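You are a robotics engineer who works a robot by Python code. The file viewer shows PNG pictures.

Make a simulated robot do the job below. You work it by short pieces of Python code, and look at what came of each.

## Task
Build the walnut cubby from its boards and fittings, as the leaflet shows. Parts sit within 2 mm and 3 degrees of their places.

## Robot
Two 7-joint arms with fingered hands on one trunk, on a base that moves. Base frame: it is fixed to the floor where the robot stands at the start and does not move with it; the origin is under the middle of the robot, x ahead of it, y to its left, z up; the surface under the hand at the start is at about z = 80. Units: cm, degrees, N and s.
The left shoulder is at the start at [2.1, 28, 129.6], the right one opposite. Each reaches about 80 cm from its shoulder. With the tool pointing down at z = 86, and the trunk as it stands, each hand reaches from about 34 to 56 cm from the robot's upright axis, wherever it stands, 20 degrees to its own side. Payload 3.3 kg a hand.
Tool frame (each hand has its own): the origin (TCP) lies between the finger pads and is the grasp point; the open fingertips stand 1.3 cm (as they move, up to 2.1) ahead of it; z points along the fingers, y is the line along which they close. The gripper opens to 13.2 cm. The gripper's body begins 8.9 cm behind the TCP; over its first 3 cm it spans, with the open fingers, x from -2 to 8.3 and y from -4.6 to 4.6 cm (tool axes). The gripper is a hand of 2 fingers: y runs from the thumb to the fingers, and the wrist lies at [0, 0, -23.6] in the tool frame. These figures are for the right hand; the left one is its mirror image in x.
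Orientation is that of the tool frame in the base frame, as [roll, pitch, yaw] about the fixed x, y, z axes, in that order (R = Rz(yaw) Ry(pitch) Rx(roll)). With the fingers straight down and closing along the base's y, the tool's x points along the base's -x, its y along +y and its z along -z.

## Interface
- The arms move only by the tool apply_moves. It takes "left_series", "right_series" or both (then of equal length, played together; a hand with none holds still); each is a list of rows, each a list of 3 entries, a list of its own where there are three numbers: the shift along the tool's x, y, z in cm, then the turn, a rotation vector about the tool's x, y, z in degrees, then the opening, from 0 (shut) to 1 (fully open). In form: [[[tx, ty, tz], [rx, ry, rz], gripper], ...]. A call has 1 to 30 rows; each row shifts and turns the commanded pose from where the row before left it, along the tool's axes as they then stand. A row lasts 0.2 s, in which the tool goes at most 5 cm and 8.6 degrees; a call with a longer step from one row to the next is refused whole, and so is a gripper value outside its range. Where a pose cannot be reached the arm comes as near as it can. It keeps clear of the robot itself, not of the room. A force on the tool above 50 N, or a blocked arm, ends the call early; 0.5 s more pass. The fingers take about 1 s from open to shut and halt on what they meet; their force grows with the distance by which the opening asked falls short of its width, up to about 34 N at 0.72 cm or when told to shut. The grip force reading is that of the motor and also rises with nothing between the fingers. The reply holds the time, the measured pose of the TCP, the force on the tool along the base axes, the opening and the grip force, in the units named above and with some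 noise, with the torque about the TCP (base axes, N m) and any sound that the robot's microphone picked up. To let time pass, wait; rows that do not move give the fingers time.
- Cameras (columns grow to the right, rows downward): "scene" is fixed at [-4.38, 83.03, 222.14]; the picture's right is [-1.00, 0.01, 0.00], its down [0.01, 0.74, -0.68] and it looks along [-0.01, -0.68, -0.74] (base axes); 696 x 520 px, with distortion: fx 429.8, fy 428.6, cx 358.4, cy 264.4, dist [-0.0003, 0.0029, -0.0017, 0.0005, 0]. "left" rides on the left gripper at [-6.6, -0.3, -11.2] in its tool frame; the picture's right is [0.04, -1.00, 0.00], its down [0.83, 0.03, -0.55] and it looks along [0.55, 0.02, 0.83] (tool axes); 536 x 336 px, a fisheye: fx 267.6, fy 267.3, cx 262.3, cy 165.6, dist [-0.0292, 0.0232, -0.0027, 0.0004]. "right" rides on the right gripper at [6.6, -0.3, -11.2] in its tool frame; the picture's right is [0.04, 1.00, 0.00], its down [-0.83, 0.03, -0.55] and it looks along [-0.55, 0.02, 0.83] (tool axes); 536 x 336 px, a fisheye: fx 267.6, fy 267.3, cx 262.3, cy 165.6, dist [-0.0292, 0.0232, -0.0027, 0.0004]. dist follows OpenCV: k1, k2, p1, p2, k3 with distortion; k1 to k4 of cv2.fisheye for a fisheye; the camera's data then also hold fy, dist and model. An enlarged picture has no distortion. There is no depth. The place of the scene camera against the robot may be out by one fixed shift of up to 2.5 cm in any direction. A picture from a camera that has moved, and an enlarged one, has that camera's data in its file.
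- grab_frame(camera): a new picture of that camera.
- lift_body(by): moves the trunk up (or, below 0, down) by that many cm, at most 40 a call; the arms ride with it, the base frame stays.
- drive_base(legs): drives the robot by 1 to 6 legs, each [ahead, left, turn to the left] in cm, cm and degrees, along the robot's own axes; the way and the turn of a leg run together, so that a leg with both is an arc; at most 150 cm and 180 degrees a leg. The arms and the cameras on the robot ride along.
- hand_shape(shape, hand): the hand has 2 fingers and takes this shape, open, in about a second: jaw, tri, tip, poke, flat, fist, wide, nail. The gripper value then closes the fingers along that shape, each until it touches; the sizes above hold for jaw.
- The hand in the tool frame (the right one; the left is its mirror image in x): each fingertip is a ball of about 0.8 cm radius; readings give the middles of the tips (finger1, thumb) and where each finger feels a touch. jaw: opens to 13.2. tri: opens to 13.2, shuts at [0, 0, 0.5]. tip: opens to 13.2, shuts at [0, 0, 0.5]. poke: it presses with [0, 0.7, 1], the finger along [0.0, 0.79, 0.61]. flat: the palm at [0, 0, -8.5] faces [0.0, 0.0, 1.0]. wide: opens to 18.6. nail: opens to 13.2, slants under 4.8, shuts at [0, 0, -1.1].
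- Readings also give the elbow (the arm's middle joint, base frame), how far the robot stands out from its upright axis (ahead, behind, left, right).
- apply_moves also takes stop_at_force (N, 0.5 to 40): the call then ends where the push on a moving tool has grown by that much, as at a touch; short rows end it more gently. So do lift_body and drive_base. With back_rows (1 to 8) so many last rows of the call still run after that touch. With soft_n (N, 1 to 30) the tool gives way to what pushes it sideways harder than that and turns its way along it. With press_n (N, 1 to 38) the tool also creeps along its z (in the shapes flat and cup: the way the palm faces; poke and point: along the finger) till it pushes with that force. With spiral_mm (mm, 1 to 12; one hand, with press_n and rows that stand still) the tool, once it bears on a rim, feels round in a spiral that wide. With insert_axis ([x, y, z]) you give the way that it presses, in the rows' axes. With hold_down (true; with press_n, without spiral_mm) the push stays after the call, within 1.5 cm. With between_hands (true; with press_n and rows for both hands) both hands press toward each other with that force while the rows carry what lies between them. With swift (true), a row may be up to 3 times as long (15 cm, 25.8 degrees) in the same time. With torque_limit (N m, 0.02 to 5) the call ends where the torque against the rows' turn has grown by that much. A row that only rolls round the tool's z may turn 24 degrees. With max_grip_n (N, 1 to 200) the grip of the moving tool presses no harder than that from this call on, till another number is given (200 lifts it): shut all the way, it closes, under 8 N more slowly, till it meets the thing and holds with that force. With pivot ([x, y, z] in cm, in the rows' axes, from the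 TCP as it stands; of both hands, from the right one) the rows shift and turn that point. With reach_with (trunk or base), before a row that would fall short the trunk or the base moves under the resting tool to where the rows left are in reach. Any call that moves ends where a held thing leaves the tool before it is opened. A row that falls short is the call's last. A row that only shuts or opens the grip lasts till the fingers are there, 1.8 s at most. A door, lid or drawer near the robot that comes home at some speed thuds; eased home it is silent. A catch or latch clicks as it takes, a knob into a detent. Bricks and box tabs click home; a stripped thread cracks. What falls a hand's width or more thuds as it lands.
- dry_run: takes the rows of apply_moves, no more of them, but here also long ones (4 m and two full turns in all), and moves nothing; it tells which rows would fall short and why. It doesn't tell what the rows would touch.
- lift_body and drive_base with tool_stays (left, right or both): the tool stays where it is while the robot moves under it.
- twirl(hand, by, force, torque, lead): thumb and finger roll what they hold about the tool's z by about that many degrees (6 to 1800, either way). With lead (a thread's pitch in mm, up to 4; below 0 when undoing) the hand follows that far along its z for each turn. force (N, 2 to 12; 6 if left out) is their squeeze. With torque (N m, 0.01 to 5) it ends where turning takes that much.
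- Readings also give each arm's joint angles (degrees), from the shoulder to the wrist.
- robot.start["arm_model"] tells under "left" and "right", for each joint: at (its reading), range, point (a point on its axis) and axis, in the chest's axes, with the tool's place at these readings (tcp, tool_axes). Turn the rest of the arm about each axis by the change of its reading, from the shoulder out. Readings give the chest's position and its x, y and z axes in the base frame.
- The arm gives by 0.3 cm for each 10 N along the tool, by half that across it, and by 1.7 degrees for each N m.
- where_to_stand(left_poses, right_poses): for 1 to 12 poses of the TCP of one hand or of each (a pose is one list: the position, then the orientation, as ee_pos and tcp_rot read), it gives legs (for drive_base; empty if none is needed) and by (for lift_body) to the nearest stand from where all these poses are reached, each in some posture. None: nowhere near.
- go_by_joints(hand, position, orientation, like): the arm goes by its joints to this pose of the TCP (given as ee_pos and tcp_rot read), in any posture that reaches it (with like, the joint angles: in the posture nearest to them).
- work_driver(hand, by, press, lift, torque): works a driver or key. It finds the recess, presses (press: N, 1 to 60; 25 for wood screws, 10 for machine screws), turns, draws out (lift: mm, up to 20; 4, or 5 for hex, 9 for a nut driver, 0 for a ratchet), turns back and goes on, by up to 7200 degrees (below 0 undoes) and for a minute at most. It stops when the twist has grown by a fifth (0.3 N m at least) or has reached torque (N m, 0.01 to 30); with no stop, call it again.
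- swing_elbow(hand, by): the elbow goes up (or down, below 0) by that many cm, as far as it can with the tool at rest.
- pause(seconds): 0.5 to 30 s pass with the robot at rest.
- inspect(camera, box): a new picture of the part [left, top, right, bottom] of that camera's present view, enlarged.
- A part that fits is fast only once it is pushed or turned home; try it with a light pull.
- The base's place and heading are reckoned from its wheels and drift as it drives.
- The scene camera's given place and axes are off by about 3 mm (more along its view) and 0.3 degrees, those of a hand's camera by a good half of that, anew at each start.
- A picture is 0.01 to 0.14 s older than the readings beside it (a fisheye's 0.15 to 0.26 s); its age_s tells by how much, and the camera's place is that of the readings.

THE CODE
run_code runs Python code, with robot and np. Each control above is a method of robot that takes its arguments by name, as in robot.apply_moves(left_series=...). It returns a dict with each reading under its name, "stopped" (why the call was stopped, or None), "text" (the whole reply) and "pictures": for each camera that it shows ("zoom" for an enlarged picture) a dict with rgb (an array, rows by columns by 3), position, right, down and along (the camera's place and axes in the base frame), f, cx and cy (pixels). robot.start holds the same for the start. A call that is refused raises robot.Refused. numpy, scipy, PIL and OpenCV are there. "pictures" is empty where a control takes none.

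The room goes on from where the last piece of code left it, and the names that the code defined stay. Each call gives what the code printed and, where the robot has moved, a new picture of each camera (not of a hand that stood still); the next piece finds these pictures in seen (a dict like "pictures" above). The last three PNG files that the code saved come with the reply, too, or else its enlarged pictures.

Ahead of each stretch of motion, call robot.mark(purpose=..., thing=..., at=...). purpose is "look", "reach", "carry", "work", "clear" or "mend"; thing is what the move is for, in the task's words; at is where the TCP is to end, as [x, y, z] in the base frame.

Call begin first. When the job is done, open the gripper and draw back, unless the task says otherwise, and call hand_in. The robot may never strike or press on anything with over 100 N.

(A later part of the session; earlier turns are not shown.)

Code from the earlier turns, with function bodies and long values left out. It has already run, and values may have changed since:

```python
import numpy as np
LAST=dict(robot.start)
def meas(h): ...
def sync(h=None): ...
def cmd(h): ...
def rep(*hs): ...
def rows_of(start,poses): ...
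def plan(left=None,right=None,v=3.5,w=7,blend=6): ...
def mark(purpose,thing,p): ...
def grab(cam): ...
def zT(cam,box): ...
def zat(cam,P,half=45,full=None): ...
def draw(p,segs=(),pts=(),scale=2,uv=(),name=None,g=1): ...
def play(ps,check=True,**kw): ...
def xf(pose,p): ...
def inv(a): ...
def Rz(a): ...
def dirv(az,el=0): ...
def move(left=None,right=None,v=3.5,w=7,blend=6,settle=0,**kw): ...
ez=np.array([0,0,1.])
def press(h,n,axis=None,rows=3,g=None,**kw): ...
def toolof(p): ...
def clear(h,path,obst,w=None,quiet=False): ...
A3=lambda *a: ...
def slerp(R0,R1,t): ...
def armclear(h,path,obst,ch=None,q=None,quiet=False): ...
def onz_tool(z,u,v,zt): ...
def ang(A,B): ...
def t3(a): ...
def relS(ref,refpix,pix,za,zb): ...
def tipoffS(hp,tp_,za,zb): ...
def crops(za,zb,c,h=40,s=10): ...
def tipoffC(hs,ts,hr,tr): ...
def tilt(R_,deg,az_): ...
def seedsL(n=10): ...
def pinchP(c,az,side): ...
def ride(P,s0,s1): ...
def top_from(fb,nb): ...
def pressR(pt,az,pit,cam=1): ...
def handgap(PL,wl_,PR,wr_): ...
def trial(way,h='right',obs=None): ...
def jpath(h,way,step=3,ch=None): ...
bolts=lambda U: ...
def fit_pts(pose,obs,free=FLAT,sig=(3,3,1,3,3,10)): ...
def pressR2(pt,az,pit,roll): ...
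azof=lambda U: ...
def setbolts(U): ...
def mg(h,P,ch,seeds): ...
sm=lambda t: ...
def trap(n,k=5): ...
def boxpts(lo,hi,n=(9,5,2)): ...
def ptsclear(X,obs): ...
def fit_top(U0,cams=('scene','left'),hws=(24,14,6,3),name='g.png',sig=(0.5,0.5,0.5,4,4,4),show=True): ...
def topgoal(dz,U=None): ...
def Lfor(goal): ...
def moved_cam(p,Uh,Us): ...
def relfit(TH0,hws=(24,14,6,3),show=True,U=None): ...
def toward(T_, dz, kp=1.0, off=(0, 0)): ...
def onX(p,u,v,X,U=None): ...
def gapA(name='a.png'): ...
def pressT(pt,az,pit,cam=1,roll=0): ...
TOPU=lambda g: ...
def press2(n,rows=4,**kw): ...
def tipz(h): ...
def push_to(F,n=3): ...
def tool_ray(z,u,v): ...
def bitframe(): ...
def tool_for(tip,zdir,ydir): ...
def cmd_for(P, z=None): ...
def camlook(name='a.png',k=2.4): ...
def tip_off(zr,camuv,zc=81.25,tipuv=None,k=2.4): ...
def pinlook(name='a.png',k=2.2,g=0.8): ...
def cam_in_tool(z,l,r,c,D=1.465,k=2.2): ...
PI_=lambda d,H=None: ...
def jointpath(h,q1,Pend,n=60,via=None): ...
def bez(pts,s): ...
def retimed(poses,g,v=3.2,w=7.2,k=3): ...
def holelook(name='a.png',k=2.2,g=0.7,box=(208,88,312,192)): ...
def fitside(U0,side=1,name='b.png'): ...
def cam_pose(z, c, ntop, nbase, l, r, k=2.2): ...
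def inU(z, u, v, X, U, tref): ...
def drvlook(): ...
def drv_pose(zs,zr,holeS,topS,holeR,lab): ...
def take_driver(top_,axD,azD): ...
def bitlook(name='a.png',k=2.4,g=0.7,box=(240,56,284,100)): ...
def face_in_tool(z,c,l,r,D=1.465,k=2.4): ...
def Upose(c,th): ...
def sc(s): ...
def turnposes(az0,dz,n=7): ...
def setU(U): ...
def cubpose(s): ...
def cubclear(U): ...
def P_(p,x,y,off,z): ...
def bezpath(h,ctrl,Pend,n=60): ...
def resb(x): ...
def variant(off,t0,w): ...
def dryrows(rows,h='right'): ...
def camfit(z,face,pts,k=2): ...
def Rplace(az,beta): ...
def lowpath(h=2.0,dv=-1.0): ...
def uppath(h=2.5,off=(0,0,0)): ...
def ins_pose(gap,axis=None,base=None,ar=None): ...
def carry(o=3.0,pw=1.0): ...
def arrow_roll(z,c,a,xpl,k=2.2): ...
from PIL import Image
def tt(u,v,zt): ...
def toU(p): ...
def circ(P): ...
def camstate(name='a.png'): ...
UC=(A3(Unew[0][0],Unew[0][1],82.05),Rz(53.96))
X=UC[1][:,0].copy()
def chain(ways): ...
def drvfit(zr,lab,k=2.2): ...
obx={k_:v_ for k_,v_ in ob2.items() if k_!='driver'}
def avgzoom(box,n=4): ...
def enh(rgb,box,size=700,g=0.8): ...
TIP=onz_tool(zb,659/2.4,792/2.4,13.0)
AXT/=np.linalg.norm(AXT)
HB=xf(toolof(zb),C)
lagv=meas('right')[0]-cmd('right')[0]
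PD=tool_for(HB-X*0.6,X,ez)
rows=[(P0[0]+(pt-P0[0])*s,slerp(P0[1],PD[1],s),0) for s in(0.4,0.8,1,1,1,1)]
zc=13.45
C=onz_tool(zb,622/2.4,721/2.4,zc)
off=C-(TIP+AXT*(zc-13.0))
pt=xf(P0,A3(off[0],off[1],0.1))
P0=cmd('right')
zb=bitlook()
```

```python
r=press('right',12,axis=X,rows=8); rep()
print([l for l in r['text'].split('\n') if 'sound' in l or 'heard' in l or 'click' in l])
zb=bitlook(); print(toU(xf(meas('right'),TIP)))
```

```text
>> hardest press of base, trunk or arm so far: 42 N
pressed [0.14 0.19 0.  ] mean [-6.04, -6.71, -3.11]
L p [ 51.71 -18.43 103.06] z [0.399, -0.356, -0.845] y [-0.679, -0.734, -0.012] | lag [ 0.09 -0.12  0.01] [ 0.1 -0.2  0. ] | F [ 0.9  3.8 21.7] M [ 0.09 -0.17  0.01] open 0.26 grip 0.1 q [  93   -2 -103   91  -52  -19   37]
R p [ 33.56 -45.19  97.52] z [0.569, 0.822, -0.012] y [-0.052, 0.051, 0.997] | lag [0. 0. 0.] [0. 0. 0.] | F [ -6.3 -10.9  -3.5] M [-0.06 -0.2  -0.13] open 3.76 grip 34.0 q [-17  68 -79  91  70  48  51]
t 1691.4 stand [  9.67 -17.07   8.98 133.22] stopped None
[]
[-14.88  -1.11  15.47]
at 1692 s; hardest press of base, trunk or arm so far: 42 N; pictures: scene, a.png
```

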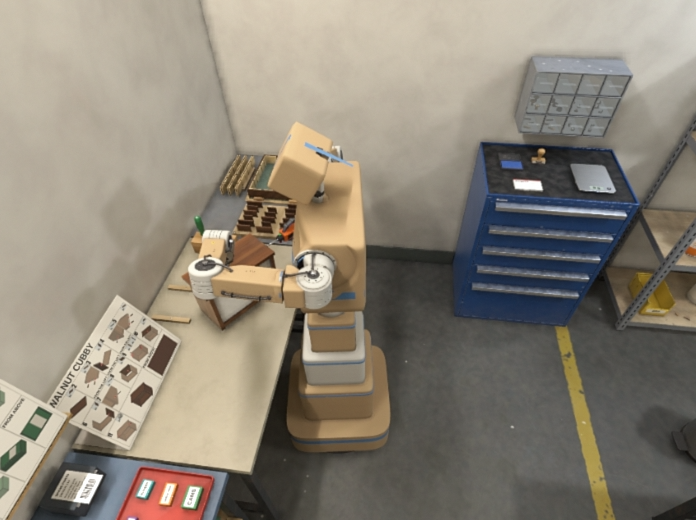

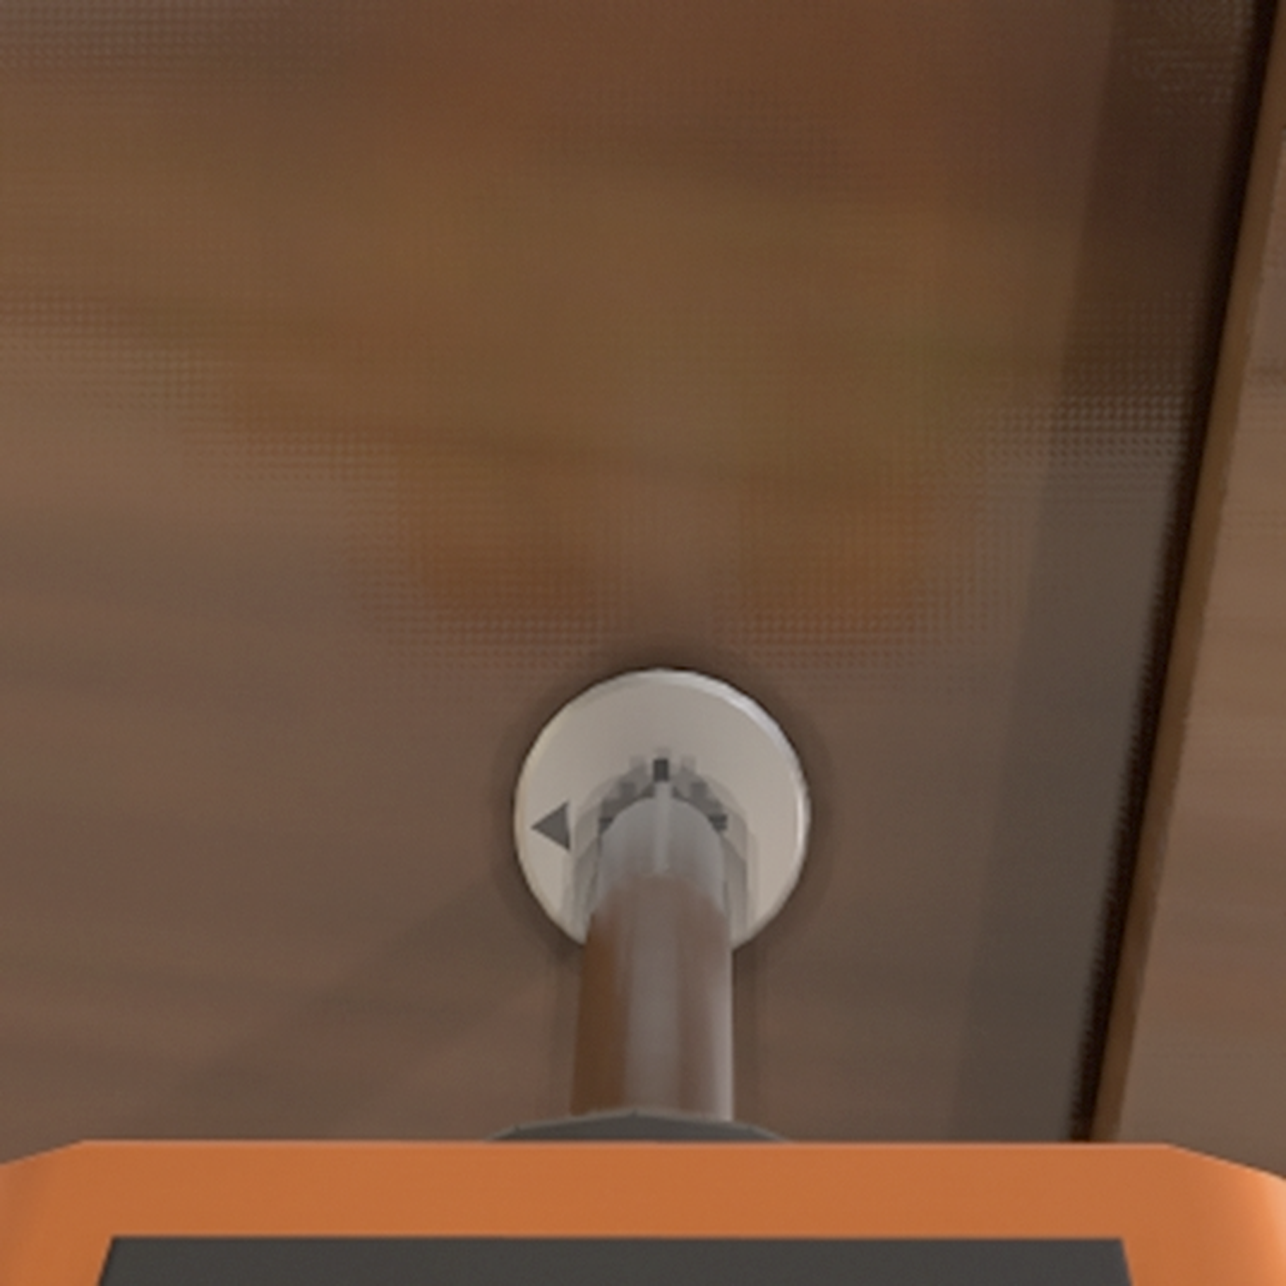

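```python
print(r['text'][-500:])
r=press('right',17,axis=X,rows=5); rep()
print(r['text'][-300:])
zb=bitlook(); print(toU(xf(meas('right'),TIP)))
```

```text
ght_joint angles: [-17.2, 68.1, -78.9, 90.7, 70.3, 47.7, 51.4]
right_elbow: [7.67, -71.73, 120.42]
right joints allow a turn about the tool's z of: [130.0, -230.0]
trunk travel left (down, up): [-61.5, 14.6]
robot x, y, heading: [7.75, -18.21, 1.6]
stands out: [44.9, 31.0, 33.1, 60.6]
chest position: [7.77, -18.25, 133.22]
chest axes: [[0.9996, 0.0279, -0.0034], [-0.0279, 0.9996, 0.0031], [0.0035, -0.003, 1.0]]
hardest press of base, trunk or arm so far: 42 N
stops so far: 5, the hardest at 51 N
>> hardest press of base, trunk or arm so far: 42 N
pressed [0.18 0.06 0.11] mean [-9.63, -11.33, -3.56]
L p [ 51.73 -18.37 103.05] z [0.4, -0.354, -0.845] y [-0.679, -0.734, -0.013] | lag [ 0.11 -0.06  0.  ] [ 0.1 -0.2  0.1] | F [ 1.2  3.7 20.8] M [ 0.06 -0.16 -0.02] open 0.37 grip 0.0 q [  93   -2 -104   91  -52  -19   37]
R p [ 33.74 -45.12  97.63] z [0.57, 0.821, -0.012] y [-0.055, 0.053, 0.997] | lag [0. 0. 0.] [0. 0. 0.] | F [ -8.2 -12.   -3.8] M [-0.07 -0.26 -0.13] open 3.75 grip 34.1 q [-17  68 -79  91  70  48  51]
t 1692.8 stand [  9.67 -17.07   8.98 133.22] stopped None
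 14.6]
robot x, y, heading: [7.75, -18.21, 1.6]
stands out: [45.0, 31.0, 33.1, 60.6]
chest position: [7.76, -18.27, 133.22]
chest axes: [[0.9996, 0.0279, -0.0033], [-0.0279, 0.9996, 0.0033], [0.0034, -0.0032, 1.0]]
hardest press of base, trunk or arm so far: 42 N
stops so far: 5, the hardest at 51 N
[-14.72  -1.24  15.58]
at 1693 s; hardest press of base, trunk or arm so far: 42 N; pictures: scene, a.png
```

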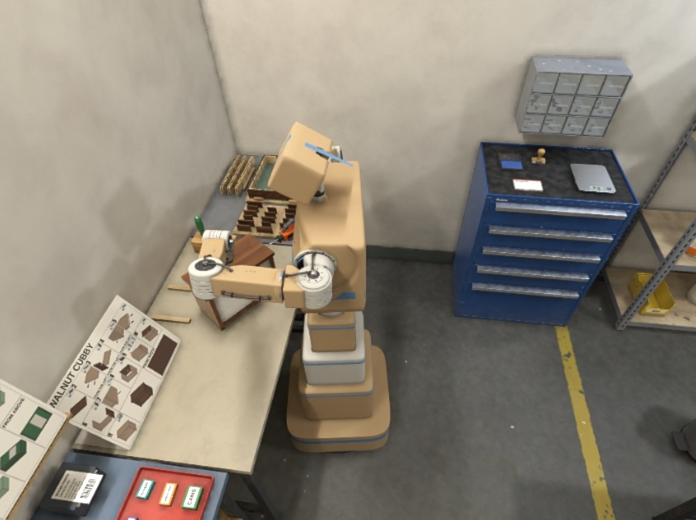

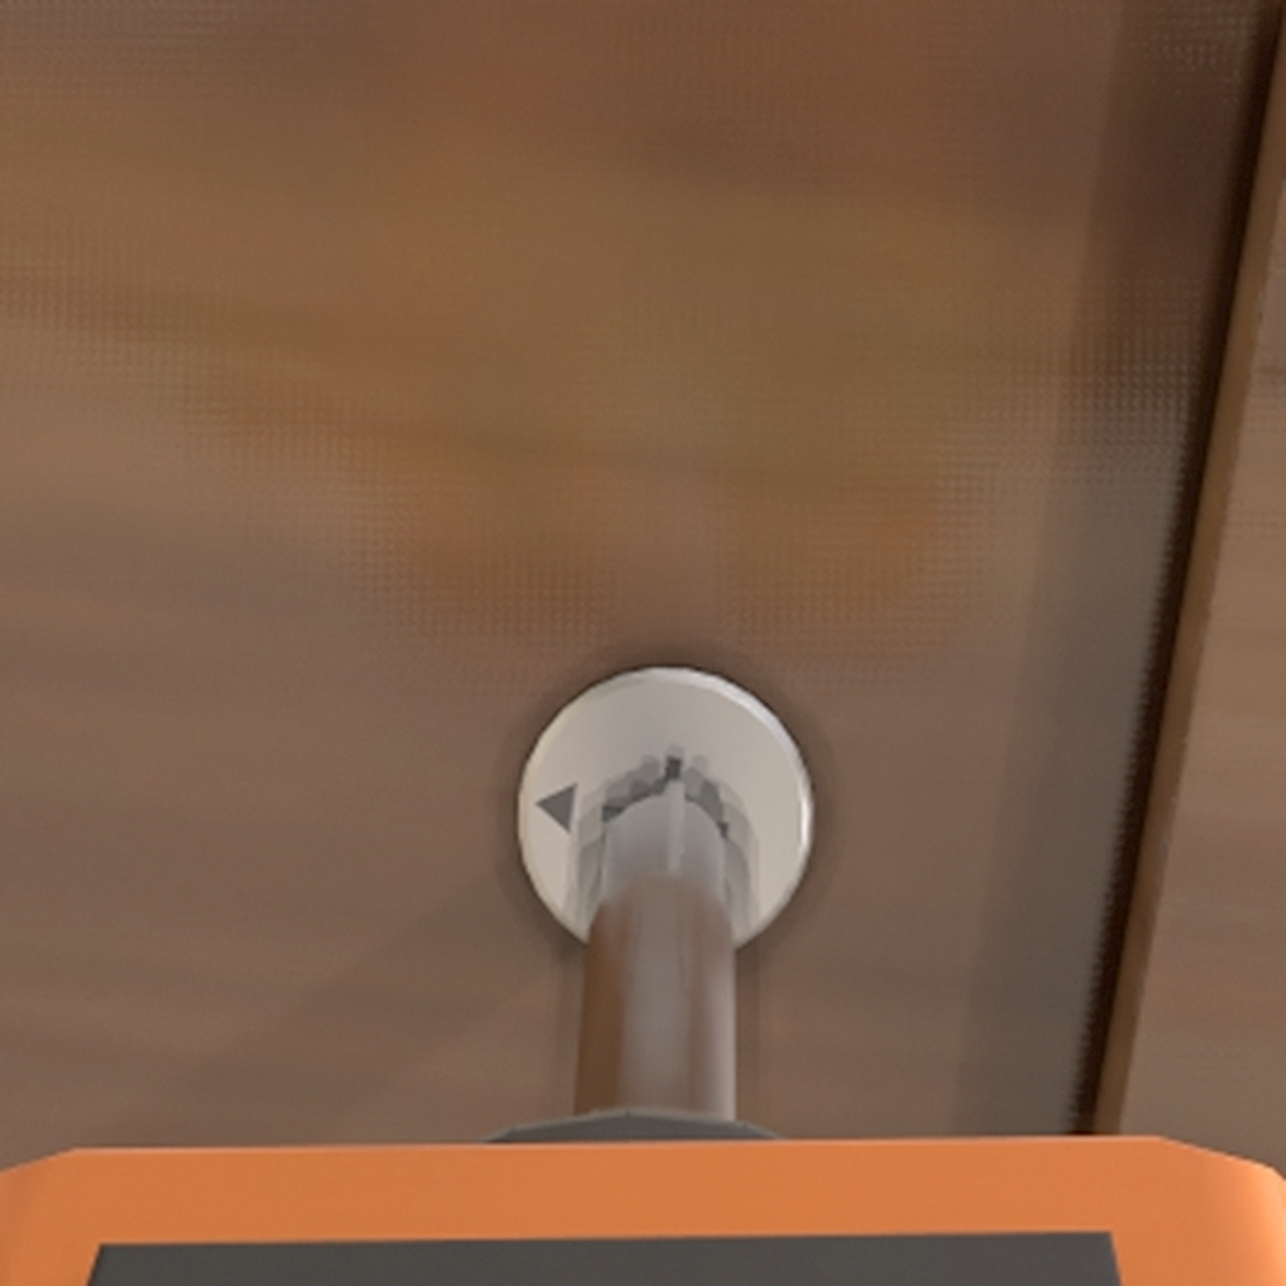

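```python
zb2_=bitlook('a.png'); print(np.abs(zb2_['rgb'].astype(int)-zb['rgb'].astype(int)).mean(), LAST['clock'])
P0=cmd('right')
HOLE=A3(65.14,-49.37,87.02)
PS=tool_for(HOLE+ez*1.3,-ez,dirv(92)); print(PS)
way3=[(P0[0]-X*3.5,P0[1],0),(A3(40,-53.3,101),slerp(P0[1],PS[1],0.3)),(A3(55,-52.3,103.8),slerp(P0[1],PS[1],0.7)),(PS[0]+ez*0.8,PS[1]),(PS[0],PS[1])]
ps=plan(right=way3,v=2.4,w=5.5,blend=1.2)['right']; print(len(ps),dryrows(ps))
for p_,R_,g_ in ps: t_=xf((p_,R_),TIP); print(t_.round(1),toU(t_).round(1))
clear('right',ps,obx,w=3.8); armclear('right',ps,obx)
```

```text
14.06762711628425 1692.8
(array([ 65.01, -49.4 , 101.33]), array([[-0.99, -0.1 , -0.03],
       [-0.1 ,  0.99, -0.01],
       [ 0.03, -0.01, -1.  ]]))
21 every row is in reach
[ 41.1 -35.4  97.6] [-15.5  -1.2  15.6]
[ 40.1 -36.7  97.6] [-17.2  -1.2  15.6]
[ 40.5 -38.2  97.3] [-18.2  -2.4  15.2]
[ 41.7 -39.1  96.8] [-18.2  -3.9  14.7]
[ 42.9 -40.1  96.3] [-18.3  -5.5  14.3]
[ 44.1 -41.3  95.9] [-18.5  -7.1  13.8]
[ 45.2 -42.5  95.4] [-18.9  -8.8  13.4]
[ 46.6 -43.3  94.9] [-18.7 -10.4  12.9]
[ 48.3 -43.6  94.3] [-17.9 -11.9  12.3]
[ 49.9 -44.   93.8] [-17.3 -13.4  11.7]
[ 51.6 -44.4  93.3] [-16.7 -15.   11.3]
[ 53.2 -45.   92.9] [-16.2 -16.7  10.9]
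[ 54.9 -45.6  92.6] [-15.7 -18.4  10.5]
[ 56.5 -46.4  92.4] [-15.3 -20.2  10.3]
[ 58.1 -47.   91.9] [-14.9 -21.8   9.8]
[ 59.5 -47.4  91.1] [-14.4 -23.2   9. ]
[ 61.  -47.9  90.4] [-13.9 -24.7   8.4]
[ 62.5 -48.4  89.9] [-13.5 -26.2   7.8]
[ 64.  -48.9  89.4] [-13.  -27.7   7.3]
[ 65.  -49.3  89.1] [-12.7 -28.8   7. ]
[ 65.1 -49.4  88.3] [-12.7 -28.9   6.3]
right {}
right arm {}
at 1693 s; hardest press of base, trunk or arm so far: 42 N; pictures: scene, a.png
```

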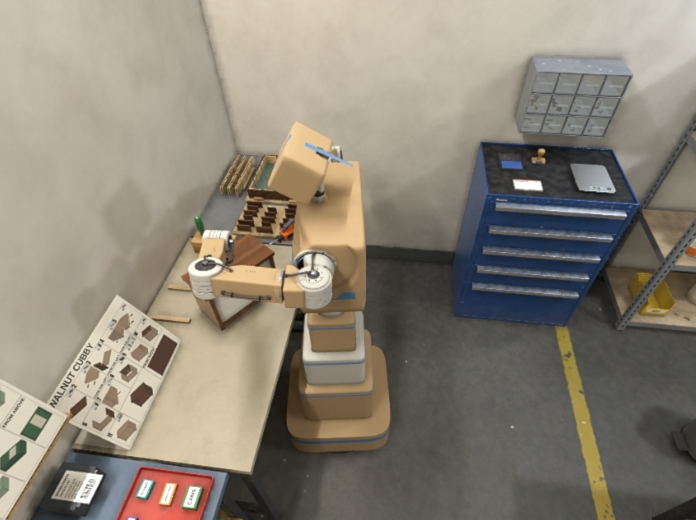

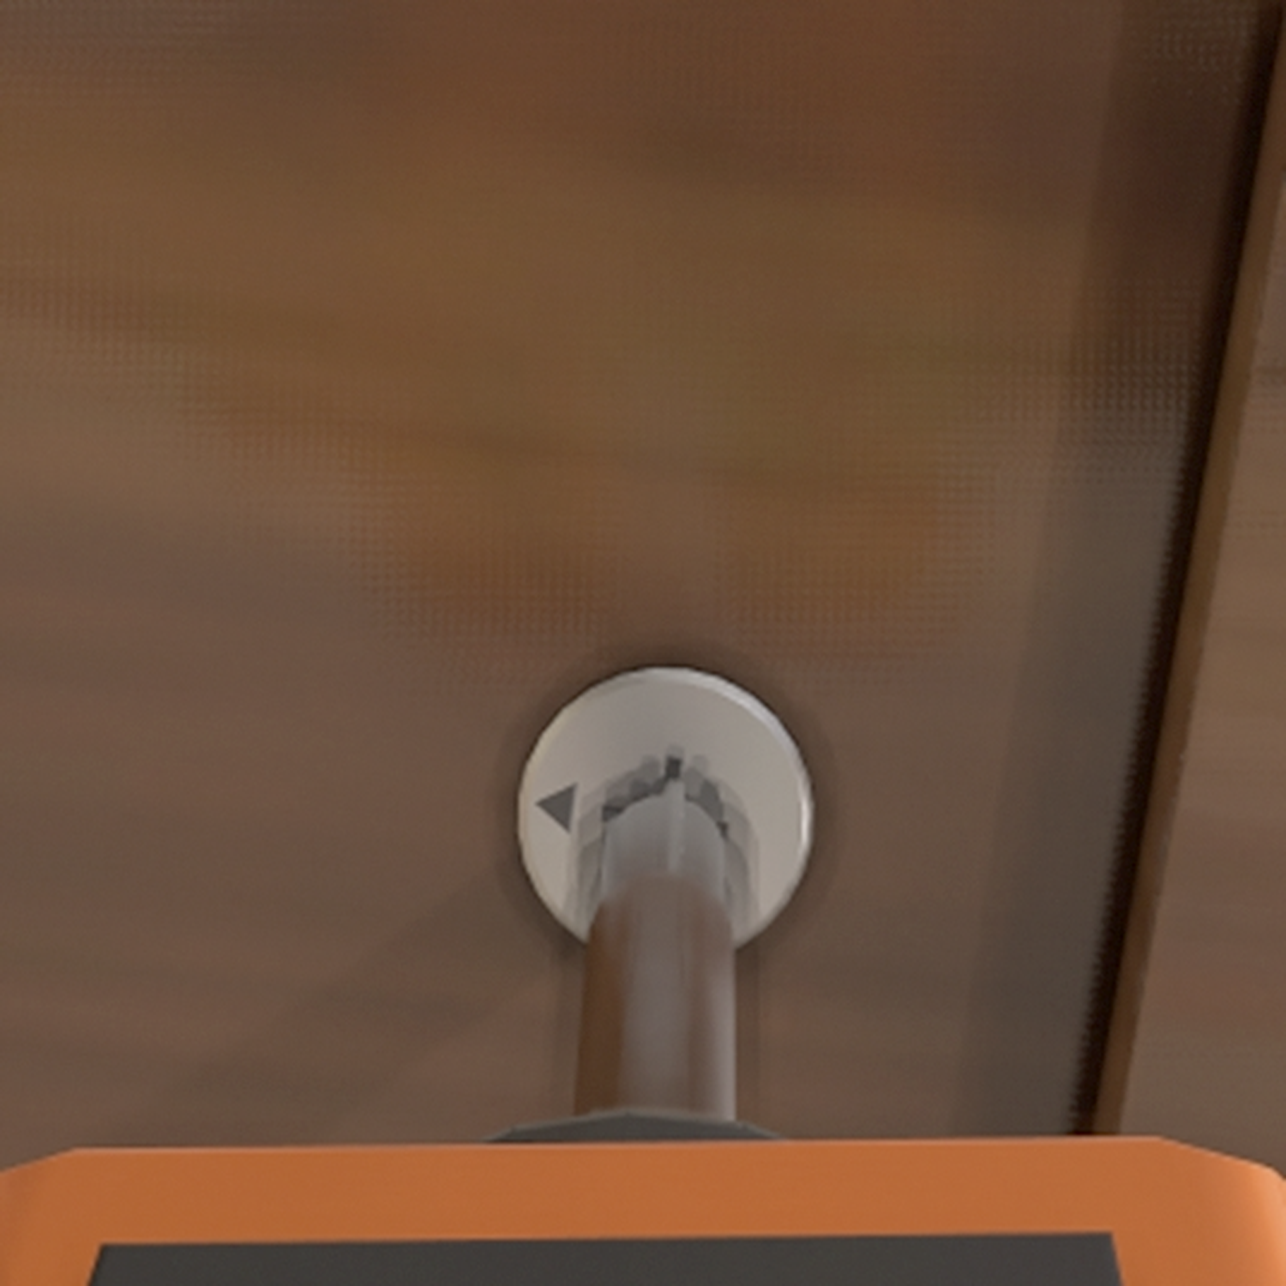

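```python
P0=cmd('right'); mark('clear','cam for side B',P0[0]-X*4)
r=play({'right':[(P0[0]-X*s,P0[1],0) for s in(0.5,1.4,2.6,3.6,4.0,4.0,4.0)]},check=False); rep(); sync('right')
zb=bitlook()
```

```text
>> hardest press of base, trunk or arm so far: 42 N
L p [ 51.68 -18.36 103.12] z [0.397, -0.358, -0.845] y [-0.681, -0.733, -0.009] | lag [ 0.06 -0.04  0.07] [-0.1 -0.1 -0.1] | F [-0.3  3.6 22.7] M [ 0.09 -0.09 -0.01] open 0.29 grip 0.1 q [  93   -2 -103   91  -52  -19   37]
R p [ 31.51 -47.89  97.65] z [0.567, 0.823, -0.012] y [-0.049, 0.049, 0.998] | lag [0.12 0.46 0.02] [0.2 0.3 0.2] | F [-0.4 -0.2 -2.7] M [ 0.06 -0.05  0.02] open 3.74 grip 33.6 q [-28  66 -69  84  75  54  59]
t 1694.7 stand [  9.68 -17.07   8.98 133.34] stopped None
at 1695 s; hardest press of base, trunk or arm so far: 42 N; pictures: scene, right, a.png
```

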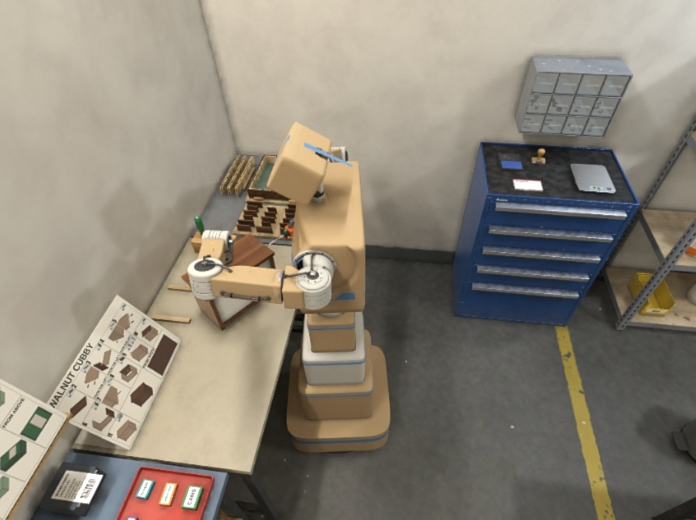

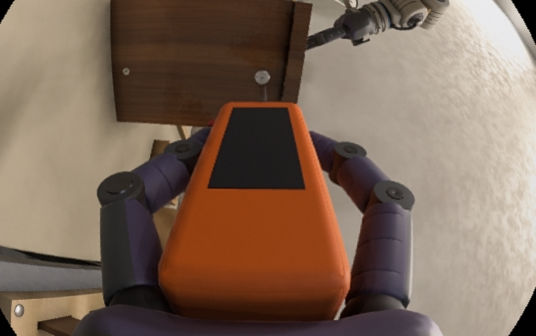

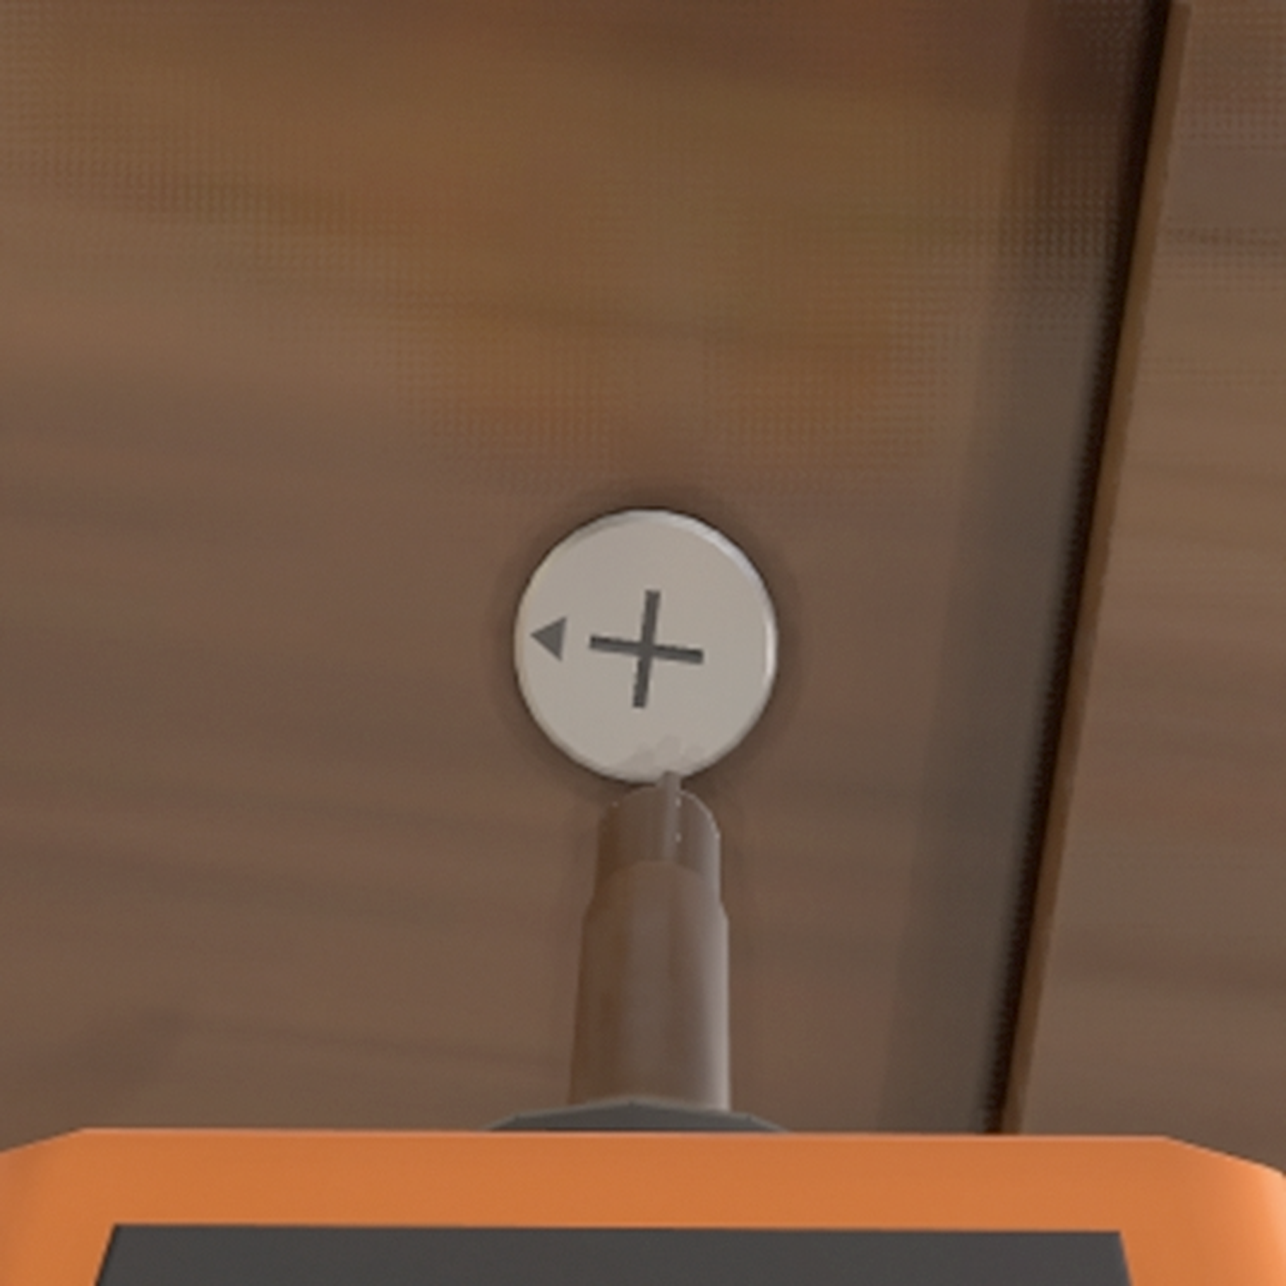

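```python
for n_ in('DRV','GRASP_DRV','DRV_PUT'):
    v_=globals()[n_]
    try: print(n_,v_[0],np.degrees(np.arctan2(v_[1][1,1],v_[1][0,1])))
    except Exception as e: print(n_,v_)
sync('left'); P0=cmd('right'); PL=cmd('left'); BL=0.0
PS=tool_for(HOLE+ez*1.3,-ez,dirv(88)); print(PS[0],np.degrees(np.arctan2(PS[1][1,1],PS[1][0,1])))
way3=[(A3(40,-53.3,101),slerp(P0[1],PS[1],0.3),0),(A3(55,-52.3,103.8),slerp(P0[1],PS[1],0.7)),(PS[0]+ez*0.8,PS[1]),(PS[0],PS[1])]
for end,Rend in [((44,10,112),PL[1]),((44,14,110),Rz(20)@PL[1]),((42,14,112),Rz(25)@PL[1])]:
    wl=[(PL[0]+A3(-0.8,1.0,4.5),PL[1],0.1),(A3(*end),Rend,1.0)]
    print(trial(wl,h='left'))
ps=plan(left=wl,right=way3,v=2.4,w=5.5,blend=1.2); print(len(ps['right']),dryrows(ps['right']),dryrows(ps['left'],'left'))
print(min(min(ptsclear(xf(x[:2],TIP)[None],{k_:obx[k_] for k_ in('B','top','holder','manual')}).values()) for x in ps['right']))
armclear('left',ps['left'],obx); print([toU(x[0]).round(1) for x in ps['left'][:6]])
```

```text
DRV [ 65.3  -49.5  102.53]
GRASP_DRV [ 65.31 -49.44  93.99] 89.82439138929033
DRV_PUT [ 65.23 -49.53  93.88] 90.12316966457384
[ 65.01 -49.38 101.33] 88.0
(12, 'every row is in reach', {'top': (1.3, 0)})
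(13, 'every row is in reach', {'top': (1.3, 0)})
(13, 'every row is in reach', {'top': (1.3, 0)})
20 right hand would fall short: row 18, 19, 20 (row 18: joint 1, 2 at its end (1 is at the shoulder); short by 0. every row is in reach
3.306273303728334
left arm {}
[array([ 4.5,  0.4, 21.7]), array([ 4.6,  0.8, 23.1]), array([ 4.8,  1.4, 25.1]), array([ 5.9,  2.9, 25.8]), array([ 7.2,  4.5, 26.1]), array([ 8.5,  6.1, 26.4])]
at 1695 s; hardest press of base, trunk or arm so far: 42 N; pictures: scene
```

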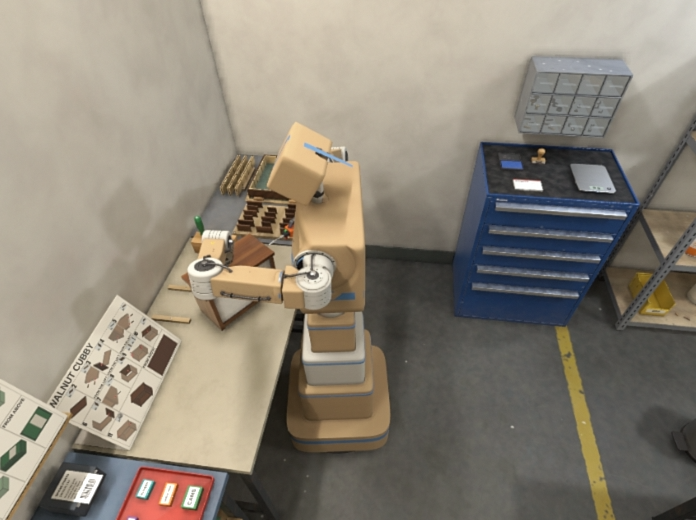

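```python
PS=tool_for(HOLE+ez*1.3,-ez,dirv(89))
def fulldry(rows,h='right'):
    idx=np.unique(np.round(np.linspace(-1,len(rows)-1,min(30,len(rows))+1)).astype(int))[1:]
    return robot.dry_run(**{h+'_series':rows_of(cmd(h),[rows[i] for i in idx])})['text'].split('\n')[0][:330]
V={}
for name,(a,sa,b,sb) in dict(A=((40,-53.3,101),0.3,(55,-52.3,103.8),0.7),B=((41,-51.5,101),0.3,(55,-51,103.3),0.7),C=((38,-53,102),0.35,(52,-52,104.5),0.8),D=((38,-53.5,103),0.45,(50,-52,105),0.9),E=((42,-54,101),0.3,(56,-53,103.5),0.7),F=((37,-53,101),0.25,(52,-53,104),0.7)).items():
    w_=[(A3(*a),slerp(P0[1],PS[1],sa),0),(A3(*b),slerp(P0[1],PS[1],sb)),(PS[0]+ez*0.8,PS[1]),(PS[0],PS[1]),(PS[0]-ez*7.7,PS[1])]
    ps_=plan(right=w_,v=2.4,w=5.5,blend=1.2)['right']; V[name]=w_
    cl=min(min(ptsclear(xf(x[:2],TIP)[None],{k_:obx[k_] for k_ in('B','top','holder','manual')}).values()) for x in ps_)
    print(name,len(ps_),round(cl,1),fulldry(ps_))
```

```text
A 23 3.3 right hand would fall short: row 18, 19, 20, 21, 22 (row 18: joint 1, 2 at its end (1 is at the shoulder); short by 1.4 cm and 4.0 degrees; another posture of the arm reaches the last pose; with reach_with the robot looks for a place from which the rows are in reach)
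B 23 2.2 every row is in reach
C 25 3.4 right hand would fall short: row 20, 21, 22, 23, 24, 25 (row 20: joint 1, 2 at its end (1 is at the shoulder); short by 1.9 cm and 3.0 degrees; another posture of the arm reaches the last pose; with reach_with the robot looks for a place from which the rows are in reach)
D 28 3.4 right hand would fall short: row 22, 23, 24, 25, 26, 27, 28 (row 22: joint 1, 2 at its end (1 is at the shoulder); short by 0.4 cm and 0.0 degrees; another posture of the arm reaches the last pose; with reach_with the robot looks for a place from which the rows are in reach)
E 23 3.1 right hand would fall short: row 18, 19, 20, 21, 22 (row 18: joint 1, 2 at its end (1 is at the shoulder); short by 1.4 cm and 4.0 degrees; another posture of the arm reaches the last pose; with reach_with the robot looks for a place from which the rows are in reach)
F 24 3.4 right hand would fall short: row 19, 20, 21, 22, 23 (row 19: joint 1, 2 at its end (1 is at the shoulder); short by 1.7 cm and 3.0 degrees; another posture of the arm reaches the last pose; with reach_with the robot looks for a place from which the rows are in reach)
at 1695 s; hardest press of base, trunk or arm so far: 42 N; pictures: scene
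```

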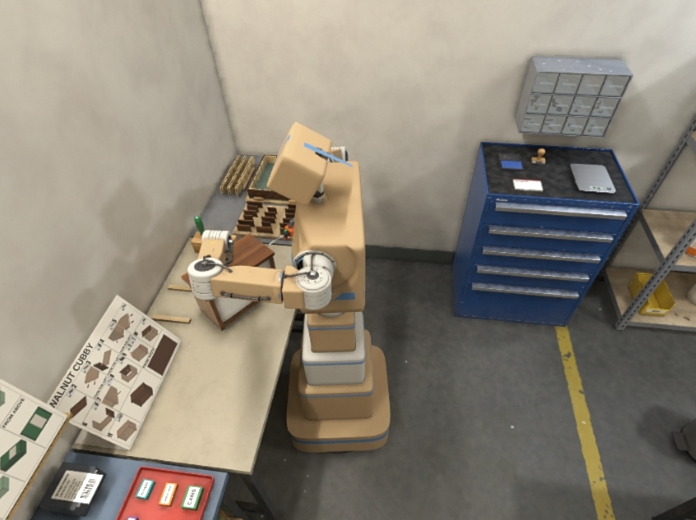

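```python
V={}
for name,(a,sa,b,sb) in dict(G=((43,-53,99),0.2,(57,-52.5,102),0.6),H=((45,-54,98.5),0.15,(58,-53,101.5),0.55),I=((41,-52.3,99.5),0.3,(55,-51,102.5),0.7),J=((41,-52,98),0.35,(54,-50.5,102),0.75),K=((40,-51.5,99),0.4,(53,-50,102.5),0.8),L=((42,-51.8,100),0.35,(55,-50,103),0.75),M=((40,-51,98),0.45,(52,-49.5,101.5),0.85),N=((44,-53,97),0.25,(57,-52,102),0.65)).items():
    w_=[(A3(*a),slerp(P0[1],PS[1],sa),0),(A3(*b),slerp(P0[1],PS[1],sb)),(PS[0]+ez*0.8,PS[1]),(PS[0],PS[1]),(PS[0]-ez*7.7,PS[1])]
    ps_=plan(right=w_,v=2.4,w=5.5,blend=1.2)['right']; V[name]=w_
    cl=min(min(ptsclear(xf(x[:2],TIP)[None],{k_:obx[k_] for k_ in('B','top','holder','manual')}).values()) for x in ps_)
    cs=min(ptsclear(xf(x[:2],TIP)[None],{'s':obx['stand']})['s'] for x in ps_[:-5])
    print(name,len(ps_),round(cl,1),round(cs,1),fulldry(ps_)[:90])
```

```text
G 25 2.1 2.1 every row is in reach
H 27 2.0 2.0 every row is in reach
I 23 2.7 2.1 every row is in reach
J 23 2.7 2.1 every row is in reach
K 25 2.9 2.1 every row is in reach
L 23 2.2 2.2 right hand would fall short: row 18, 19, 20, 21, 22 (row 18: joint 1, 2 at its end (1 is a
M 26 2.9 1.9 every row is in reach
N 24 1.9 2.1 every row is in reach
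at 1695 s; hardest press of base, trunk or arm so far: 42 N; pictures: scene
```

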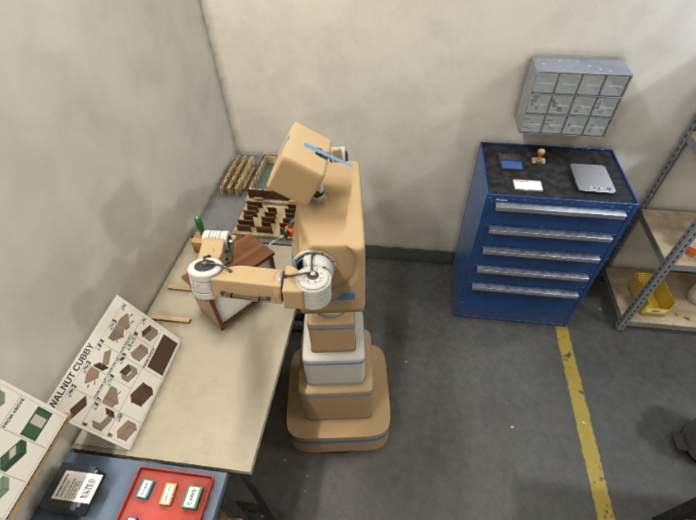

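```python
way3=[(A3(41,-52.3,96.5),slerp(P0[1],PS[1],0.33),0),(A3(54,-50.7,101.7),slerp(P0[1],PS[1],0.73)),(PS[0]+ez*0.9,PS[1]),(PS[0],PS[1])]
wl=[(PL[0]+A3(-0.8,1.0,4.5),PL[1],0.1),(A3(43,14,110),Rz(20)@PL[1],1.0)]
ps=plan(left=wl,right=way3,v=2.4,w=5.5,blend=1.2)
cl=min(min(ptsclear(xf(x[:2],TIP)[None],{k_:obx[k_] for k_ in('B','top','holder','manual')}).values()) for x in ps['right'])
cs=min(ptsclear(xf(x[:2],TIP)[None],{'s':obx['stand']})['s'] for x in ps['right'][:-2]); print(cl,cs); clear('right',ps['right'],obx,w=3.8); armclear('right',ps['right'],obx)
assert cl>2 and cs>1.5
mark('carry','driver',PS[0])
r=move(left=wl,right=way3,v=2.4,w=5.5,blend=1.2,settle=3); rep()
zr=camlook()
```

```text
2.7920784458471193 2.1206504872161815
right {'rack': (5.8, 5, [0.0, -4.8, -4.5])}
right arm {}
>> hardest press of base, trunk or arm so far: 42 N
L p [ 43.06  13.92 109.3 ] z [0.483, -0.206, -0.851] y [-0.397, -0.918, -0.003] | lag [ 0.06 -0.08 -0.7 ] [-0.1  0.7 -0.5] | F [ 0.3 -0.5  0. ] M [-0.02 -0.    0.03] open 13.19 grip 0.0 q [ 106   63 -102  138  -63  -15   41]
R p [ 65.61 -49.4  101.29] z [-0.028, -0.006, -1.0] y [0.018, 1.0, -0.007] | lag [ 0.6  -0.02 -0.04] [ 0.1 -0.1 -0. ] | F [-0.3  0.4 -3.4] M [-0.01  0.04 -0.03] open 3.74 grip 33.9 q [  94   20 -122   25  -80   29   17]
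t 1700.2 stand [  9.68 -17.07   8.98 133.11] stopped None
at 1700 s; hardest press of base, trunk or arm so far: 42 N; pictures: scene, right, left, a.png
```

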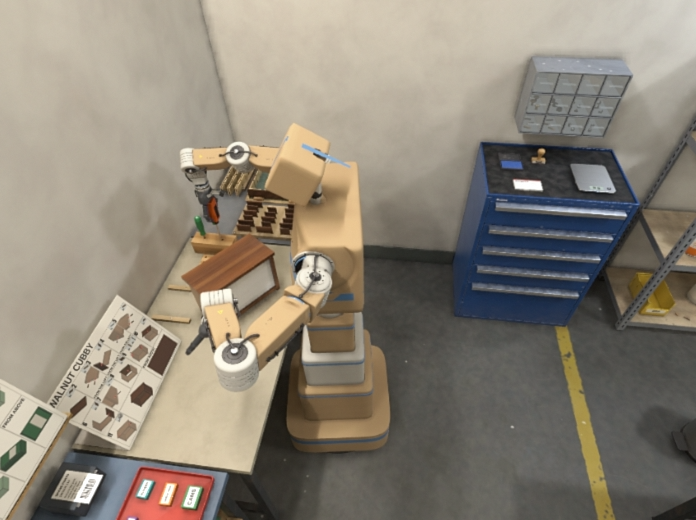

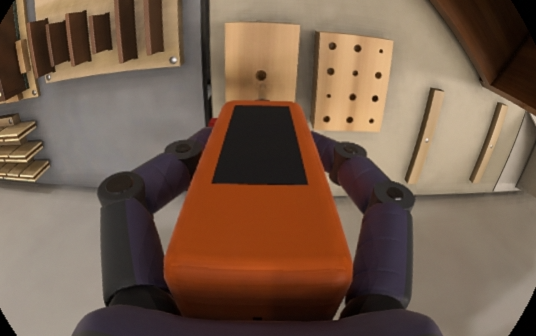

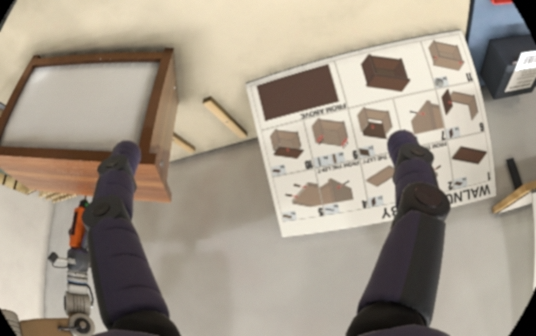

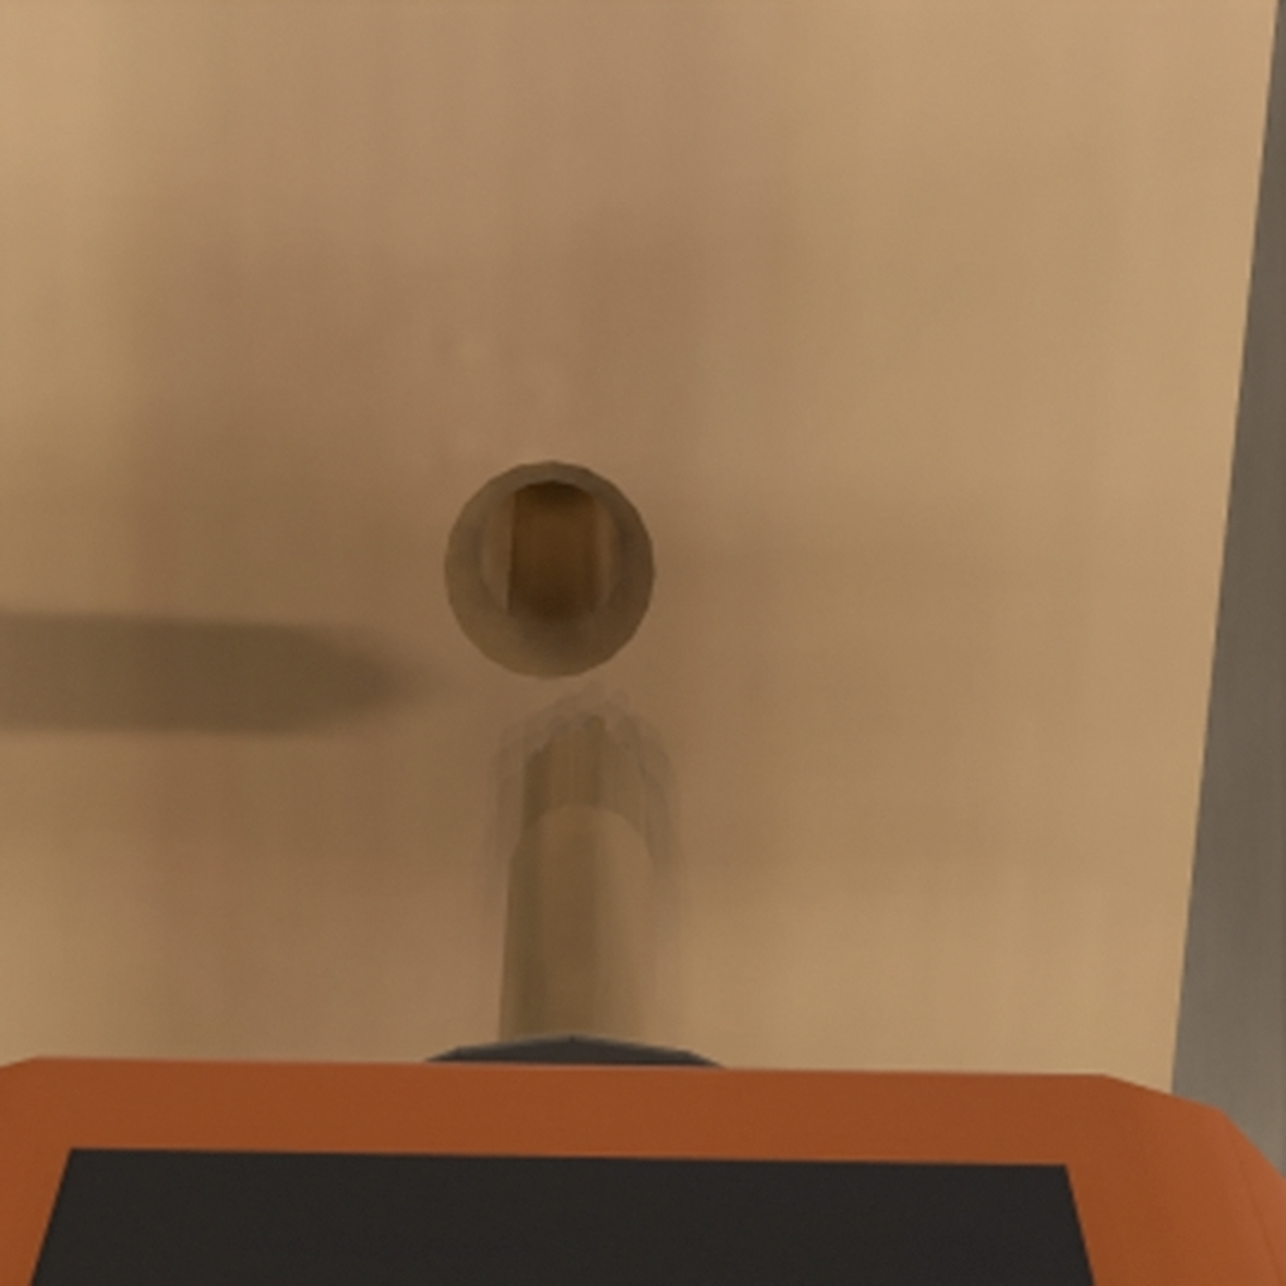

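```python
c,tp=tip_off(zr,(550,570),zc=87.02,tipuv=(587,740))
P0=cmd('right'); d=A3(c[0]-tp[0],c[1]-tp[1],0); print(d)
pa=P0[0]+d-ez*0.6
rows=[(P0[0]+d*0.7-ez*0.2,P0[1],0),(pa,P0[1],0),(pa-ez*0.2,P0[1],0)]+[(pa-ez*(0.2+0.5*i),P0[1],0) for i in range(1,17)]
mark('carry','driver',A3(pa[0],pa[1],93.6))
r=play({'right':rows},stop_at_force=3); rep('right')
```

```text
cam [ 65.19 -49.39  87.02] tip [ 65.76 -49.19  88.15] off [0.57 0.21 1.13] tip px [582.2  753.12]
[-0.57 -0.21  0.  ]
>> hardest press of base, trunk or arm so far: 42 N
>> stopped in row 18 (right hand): the force on the tool changed by as much as was asked; the commanded pose now lies on the row's line, as far along as the tool got
R p [ 64.9  -49.67  93.81] z [-0.028, -0.005, -1.0] y [0.018, 1.0, -0.005] | lag [0. 0. 0.] [0. 0. 0.] | F [-0.3 -0.1 -2.4] M [ 0.07 -0.04 -0.01] open 3.74 grip 34.6 q [  86   22 -126   31  -67   29   26]
t 1704.4 stand [  9.68 -17.07   8.98 133.12] stopped stopped in row 18 (right hand): the force on the tool changed by as much as was asked; the commanded pose now lies on the row's line, as far along as the tool got
at 1704 s; hardest press of base, trunk or arm so far: 42 N; pictures: scene, right
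```

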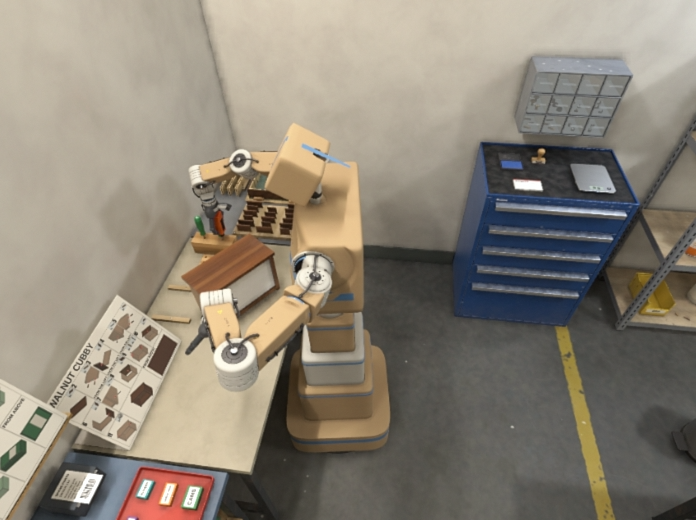

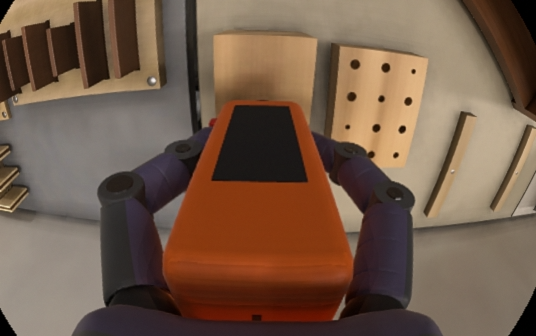

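```python
P0=cmd('right'); ax=-P0[1][:,2]
pe=A3(52,-50,104)
rows=[(P0[0],P0[1],g_) for g_ in(0.3,0.42,0.55,0.68)]+plan(right=[(P0[0]+ax*3.2,P0[1],0.8),(P0[0]+A3(-6,0,6),P0[1],0.95),(pe,P0[1],1.0)],v=2.2,blend=1.5)['right']
rows=[(p_,R_,max(g_,0.68) if i>3 else g_) for i,(p_,R_,g_) in enumerate(rows)]; rows+=[rows[-1]]*2
clear('right',rows,obx); print(fulldry(rows))
mark('clear','driver',pe)
r=play({'right':rows}); rep()
zs=zat('scene',[A3(65,-49,84),A3(65,-49,104),A3(35,-5,80),A3(65,-5,80),A3(35,-45,102)],10); draw(zs,scale=2,name='a.png')
p=grab('right'); Image.fromarray(p['rgb']).resize((1072,672),Image.LANCZOS).save('b.png')
p=grab('left'); Image.fromarray(p['rgb']).resize((1072,672),Image.LANCZOS).save('c.png')
```

```text
right {'stand': (5.4, 1, [0.0, 3.6, 0.5]), 'top': (5.3, 16, [0.0, 7.4, 0.5])}
every row is in reach
>> hardest press of base, trunk or arm so far: 42 N
L p [ 43.05  13.9  109.32] z [0.484, -0.202, -0.852] y [-0.394, -0.919, -0.006] | lag [ 0.05 -0.1  -0.68] [ 0.1  0.7 -0.3] | F [-0.1 -0.1 -0.7] M [-0.02 -0.02  0.  ] open 13.19 grip 0.1 q [ 106   62 -102  138  -63  -15   41]
R p [ 51.66 -49.81 104.01] z [-0.026, -0.008, -1.0] y [0.018, 1.0, -0.009] | lag [-0.34  0.19  0.01] [-0.2 -0.1  0. ] | F [ 0.2 -0.2 -0.2] M [-0.02  0.04 -0.04] open 12.93 grip 0.0 q [ 113   54 -121  104  -76   11   58]
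t 1710.6 stand [  9.68 -17.07   8.98 133.24] stopped None
at 1711 s; hardest press of base, trunk or arm so far: 42 N; pictures: scene, right, a.png, b.png, c.png
```

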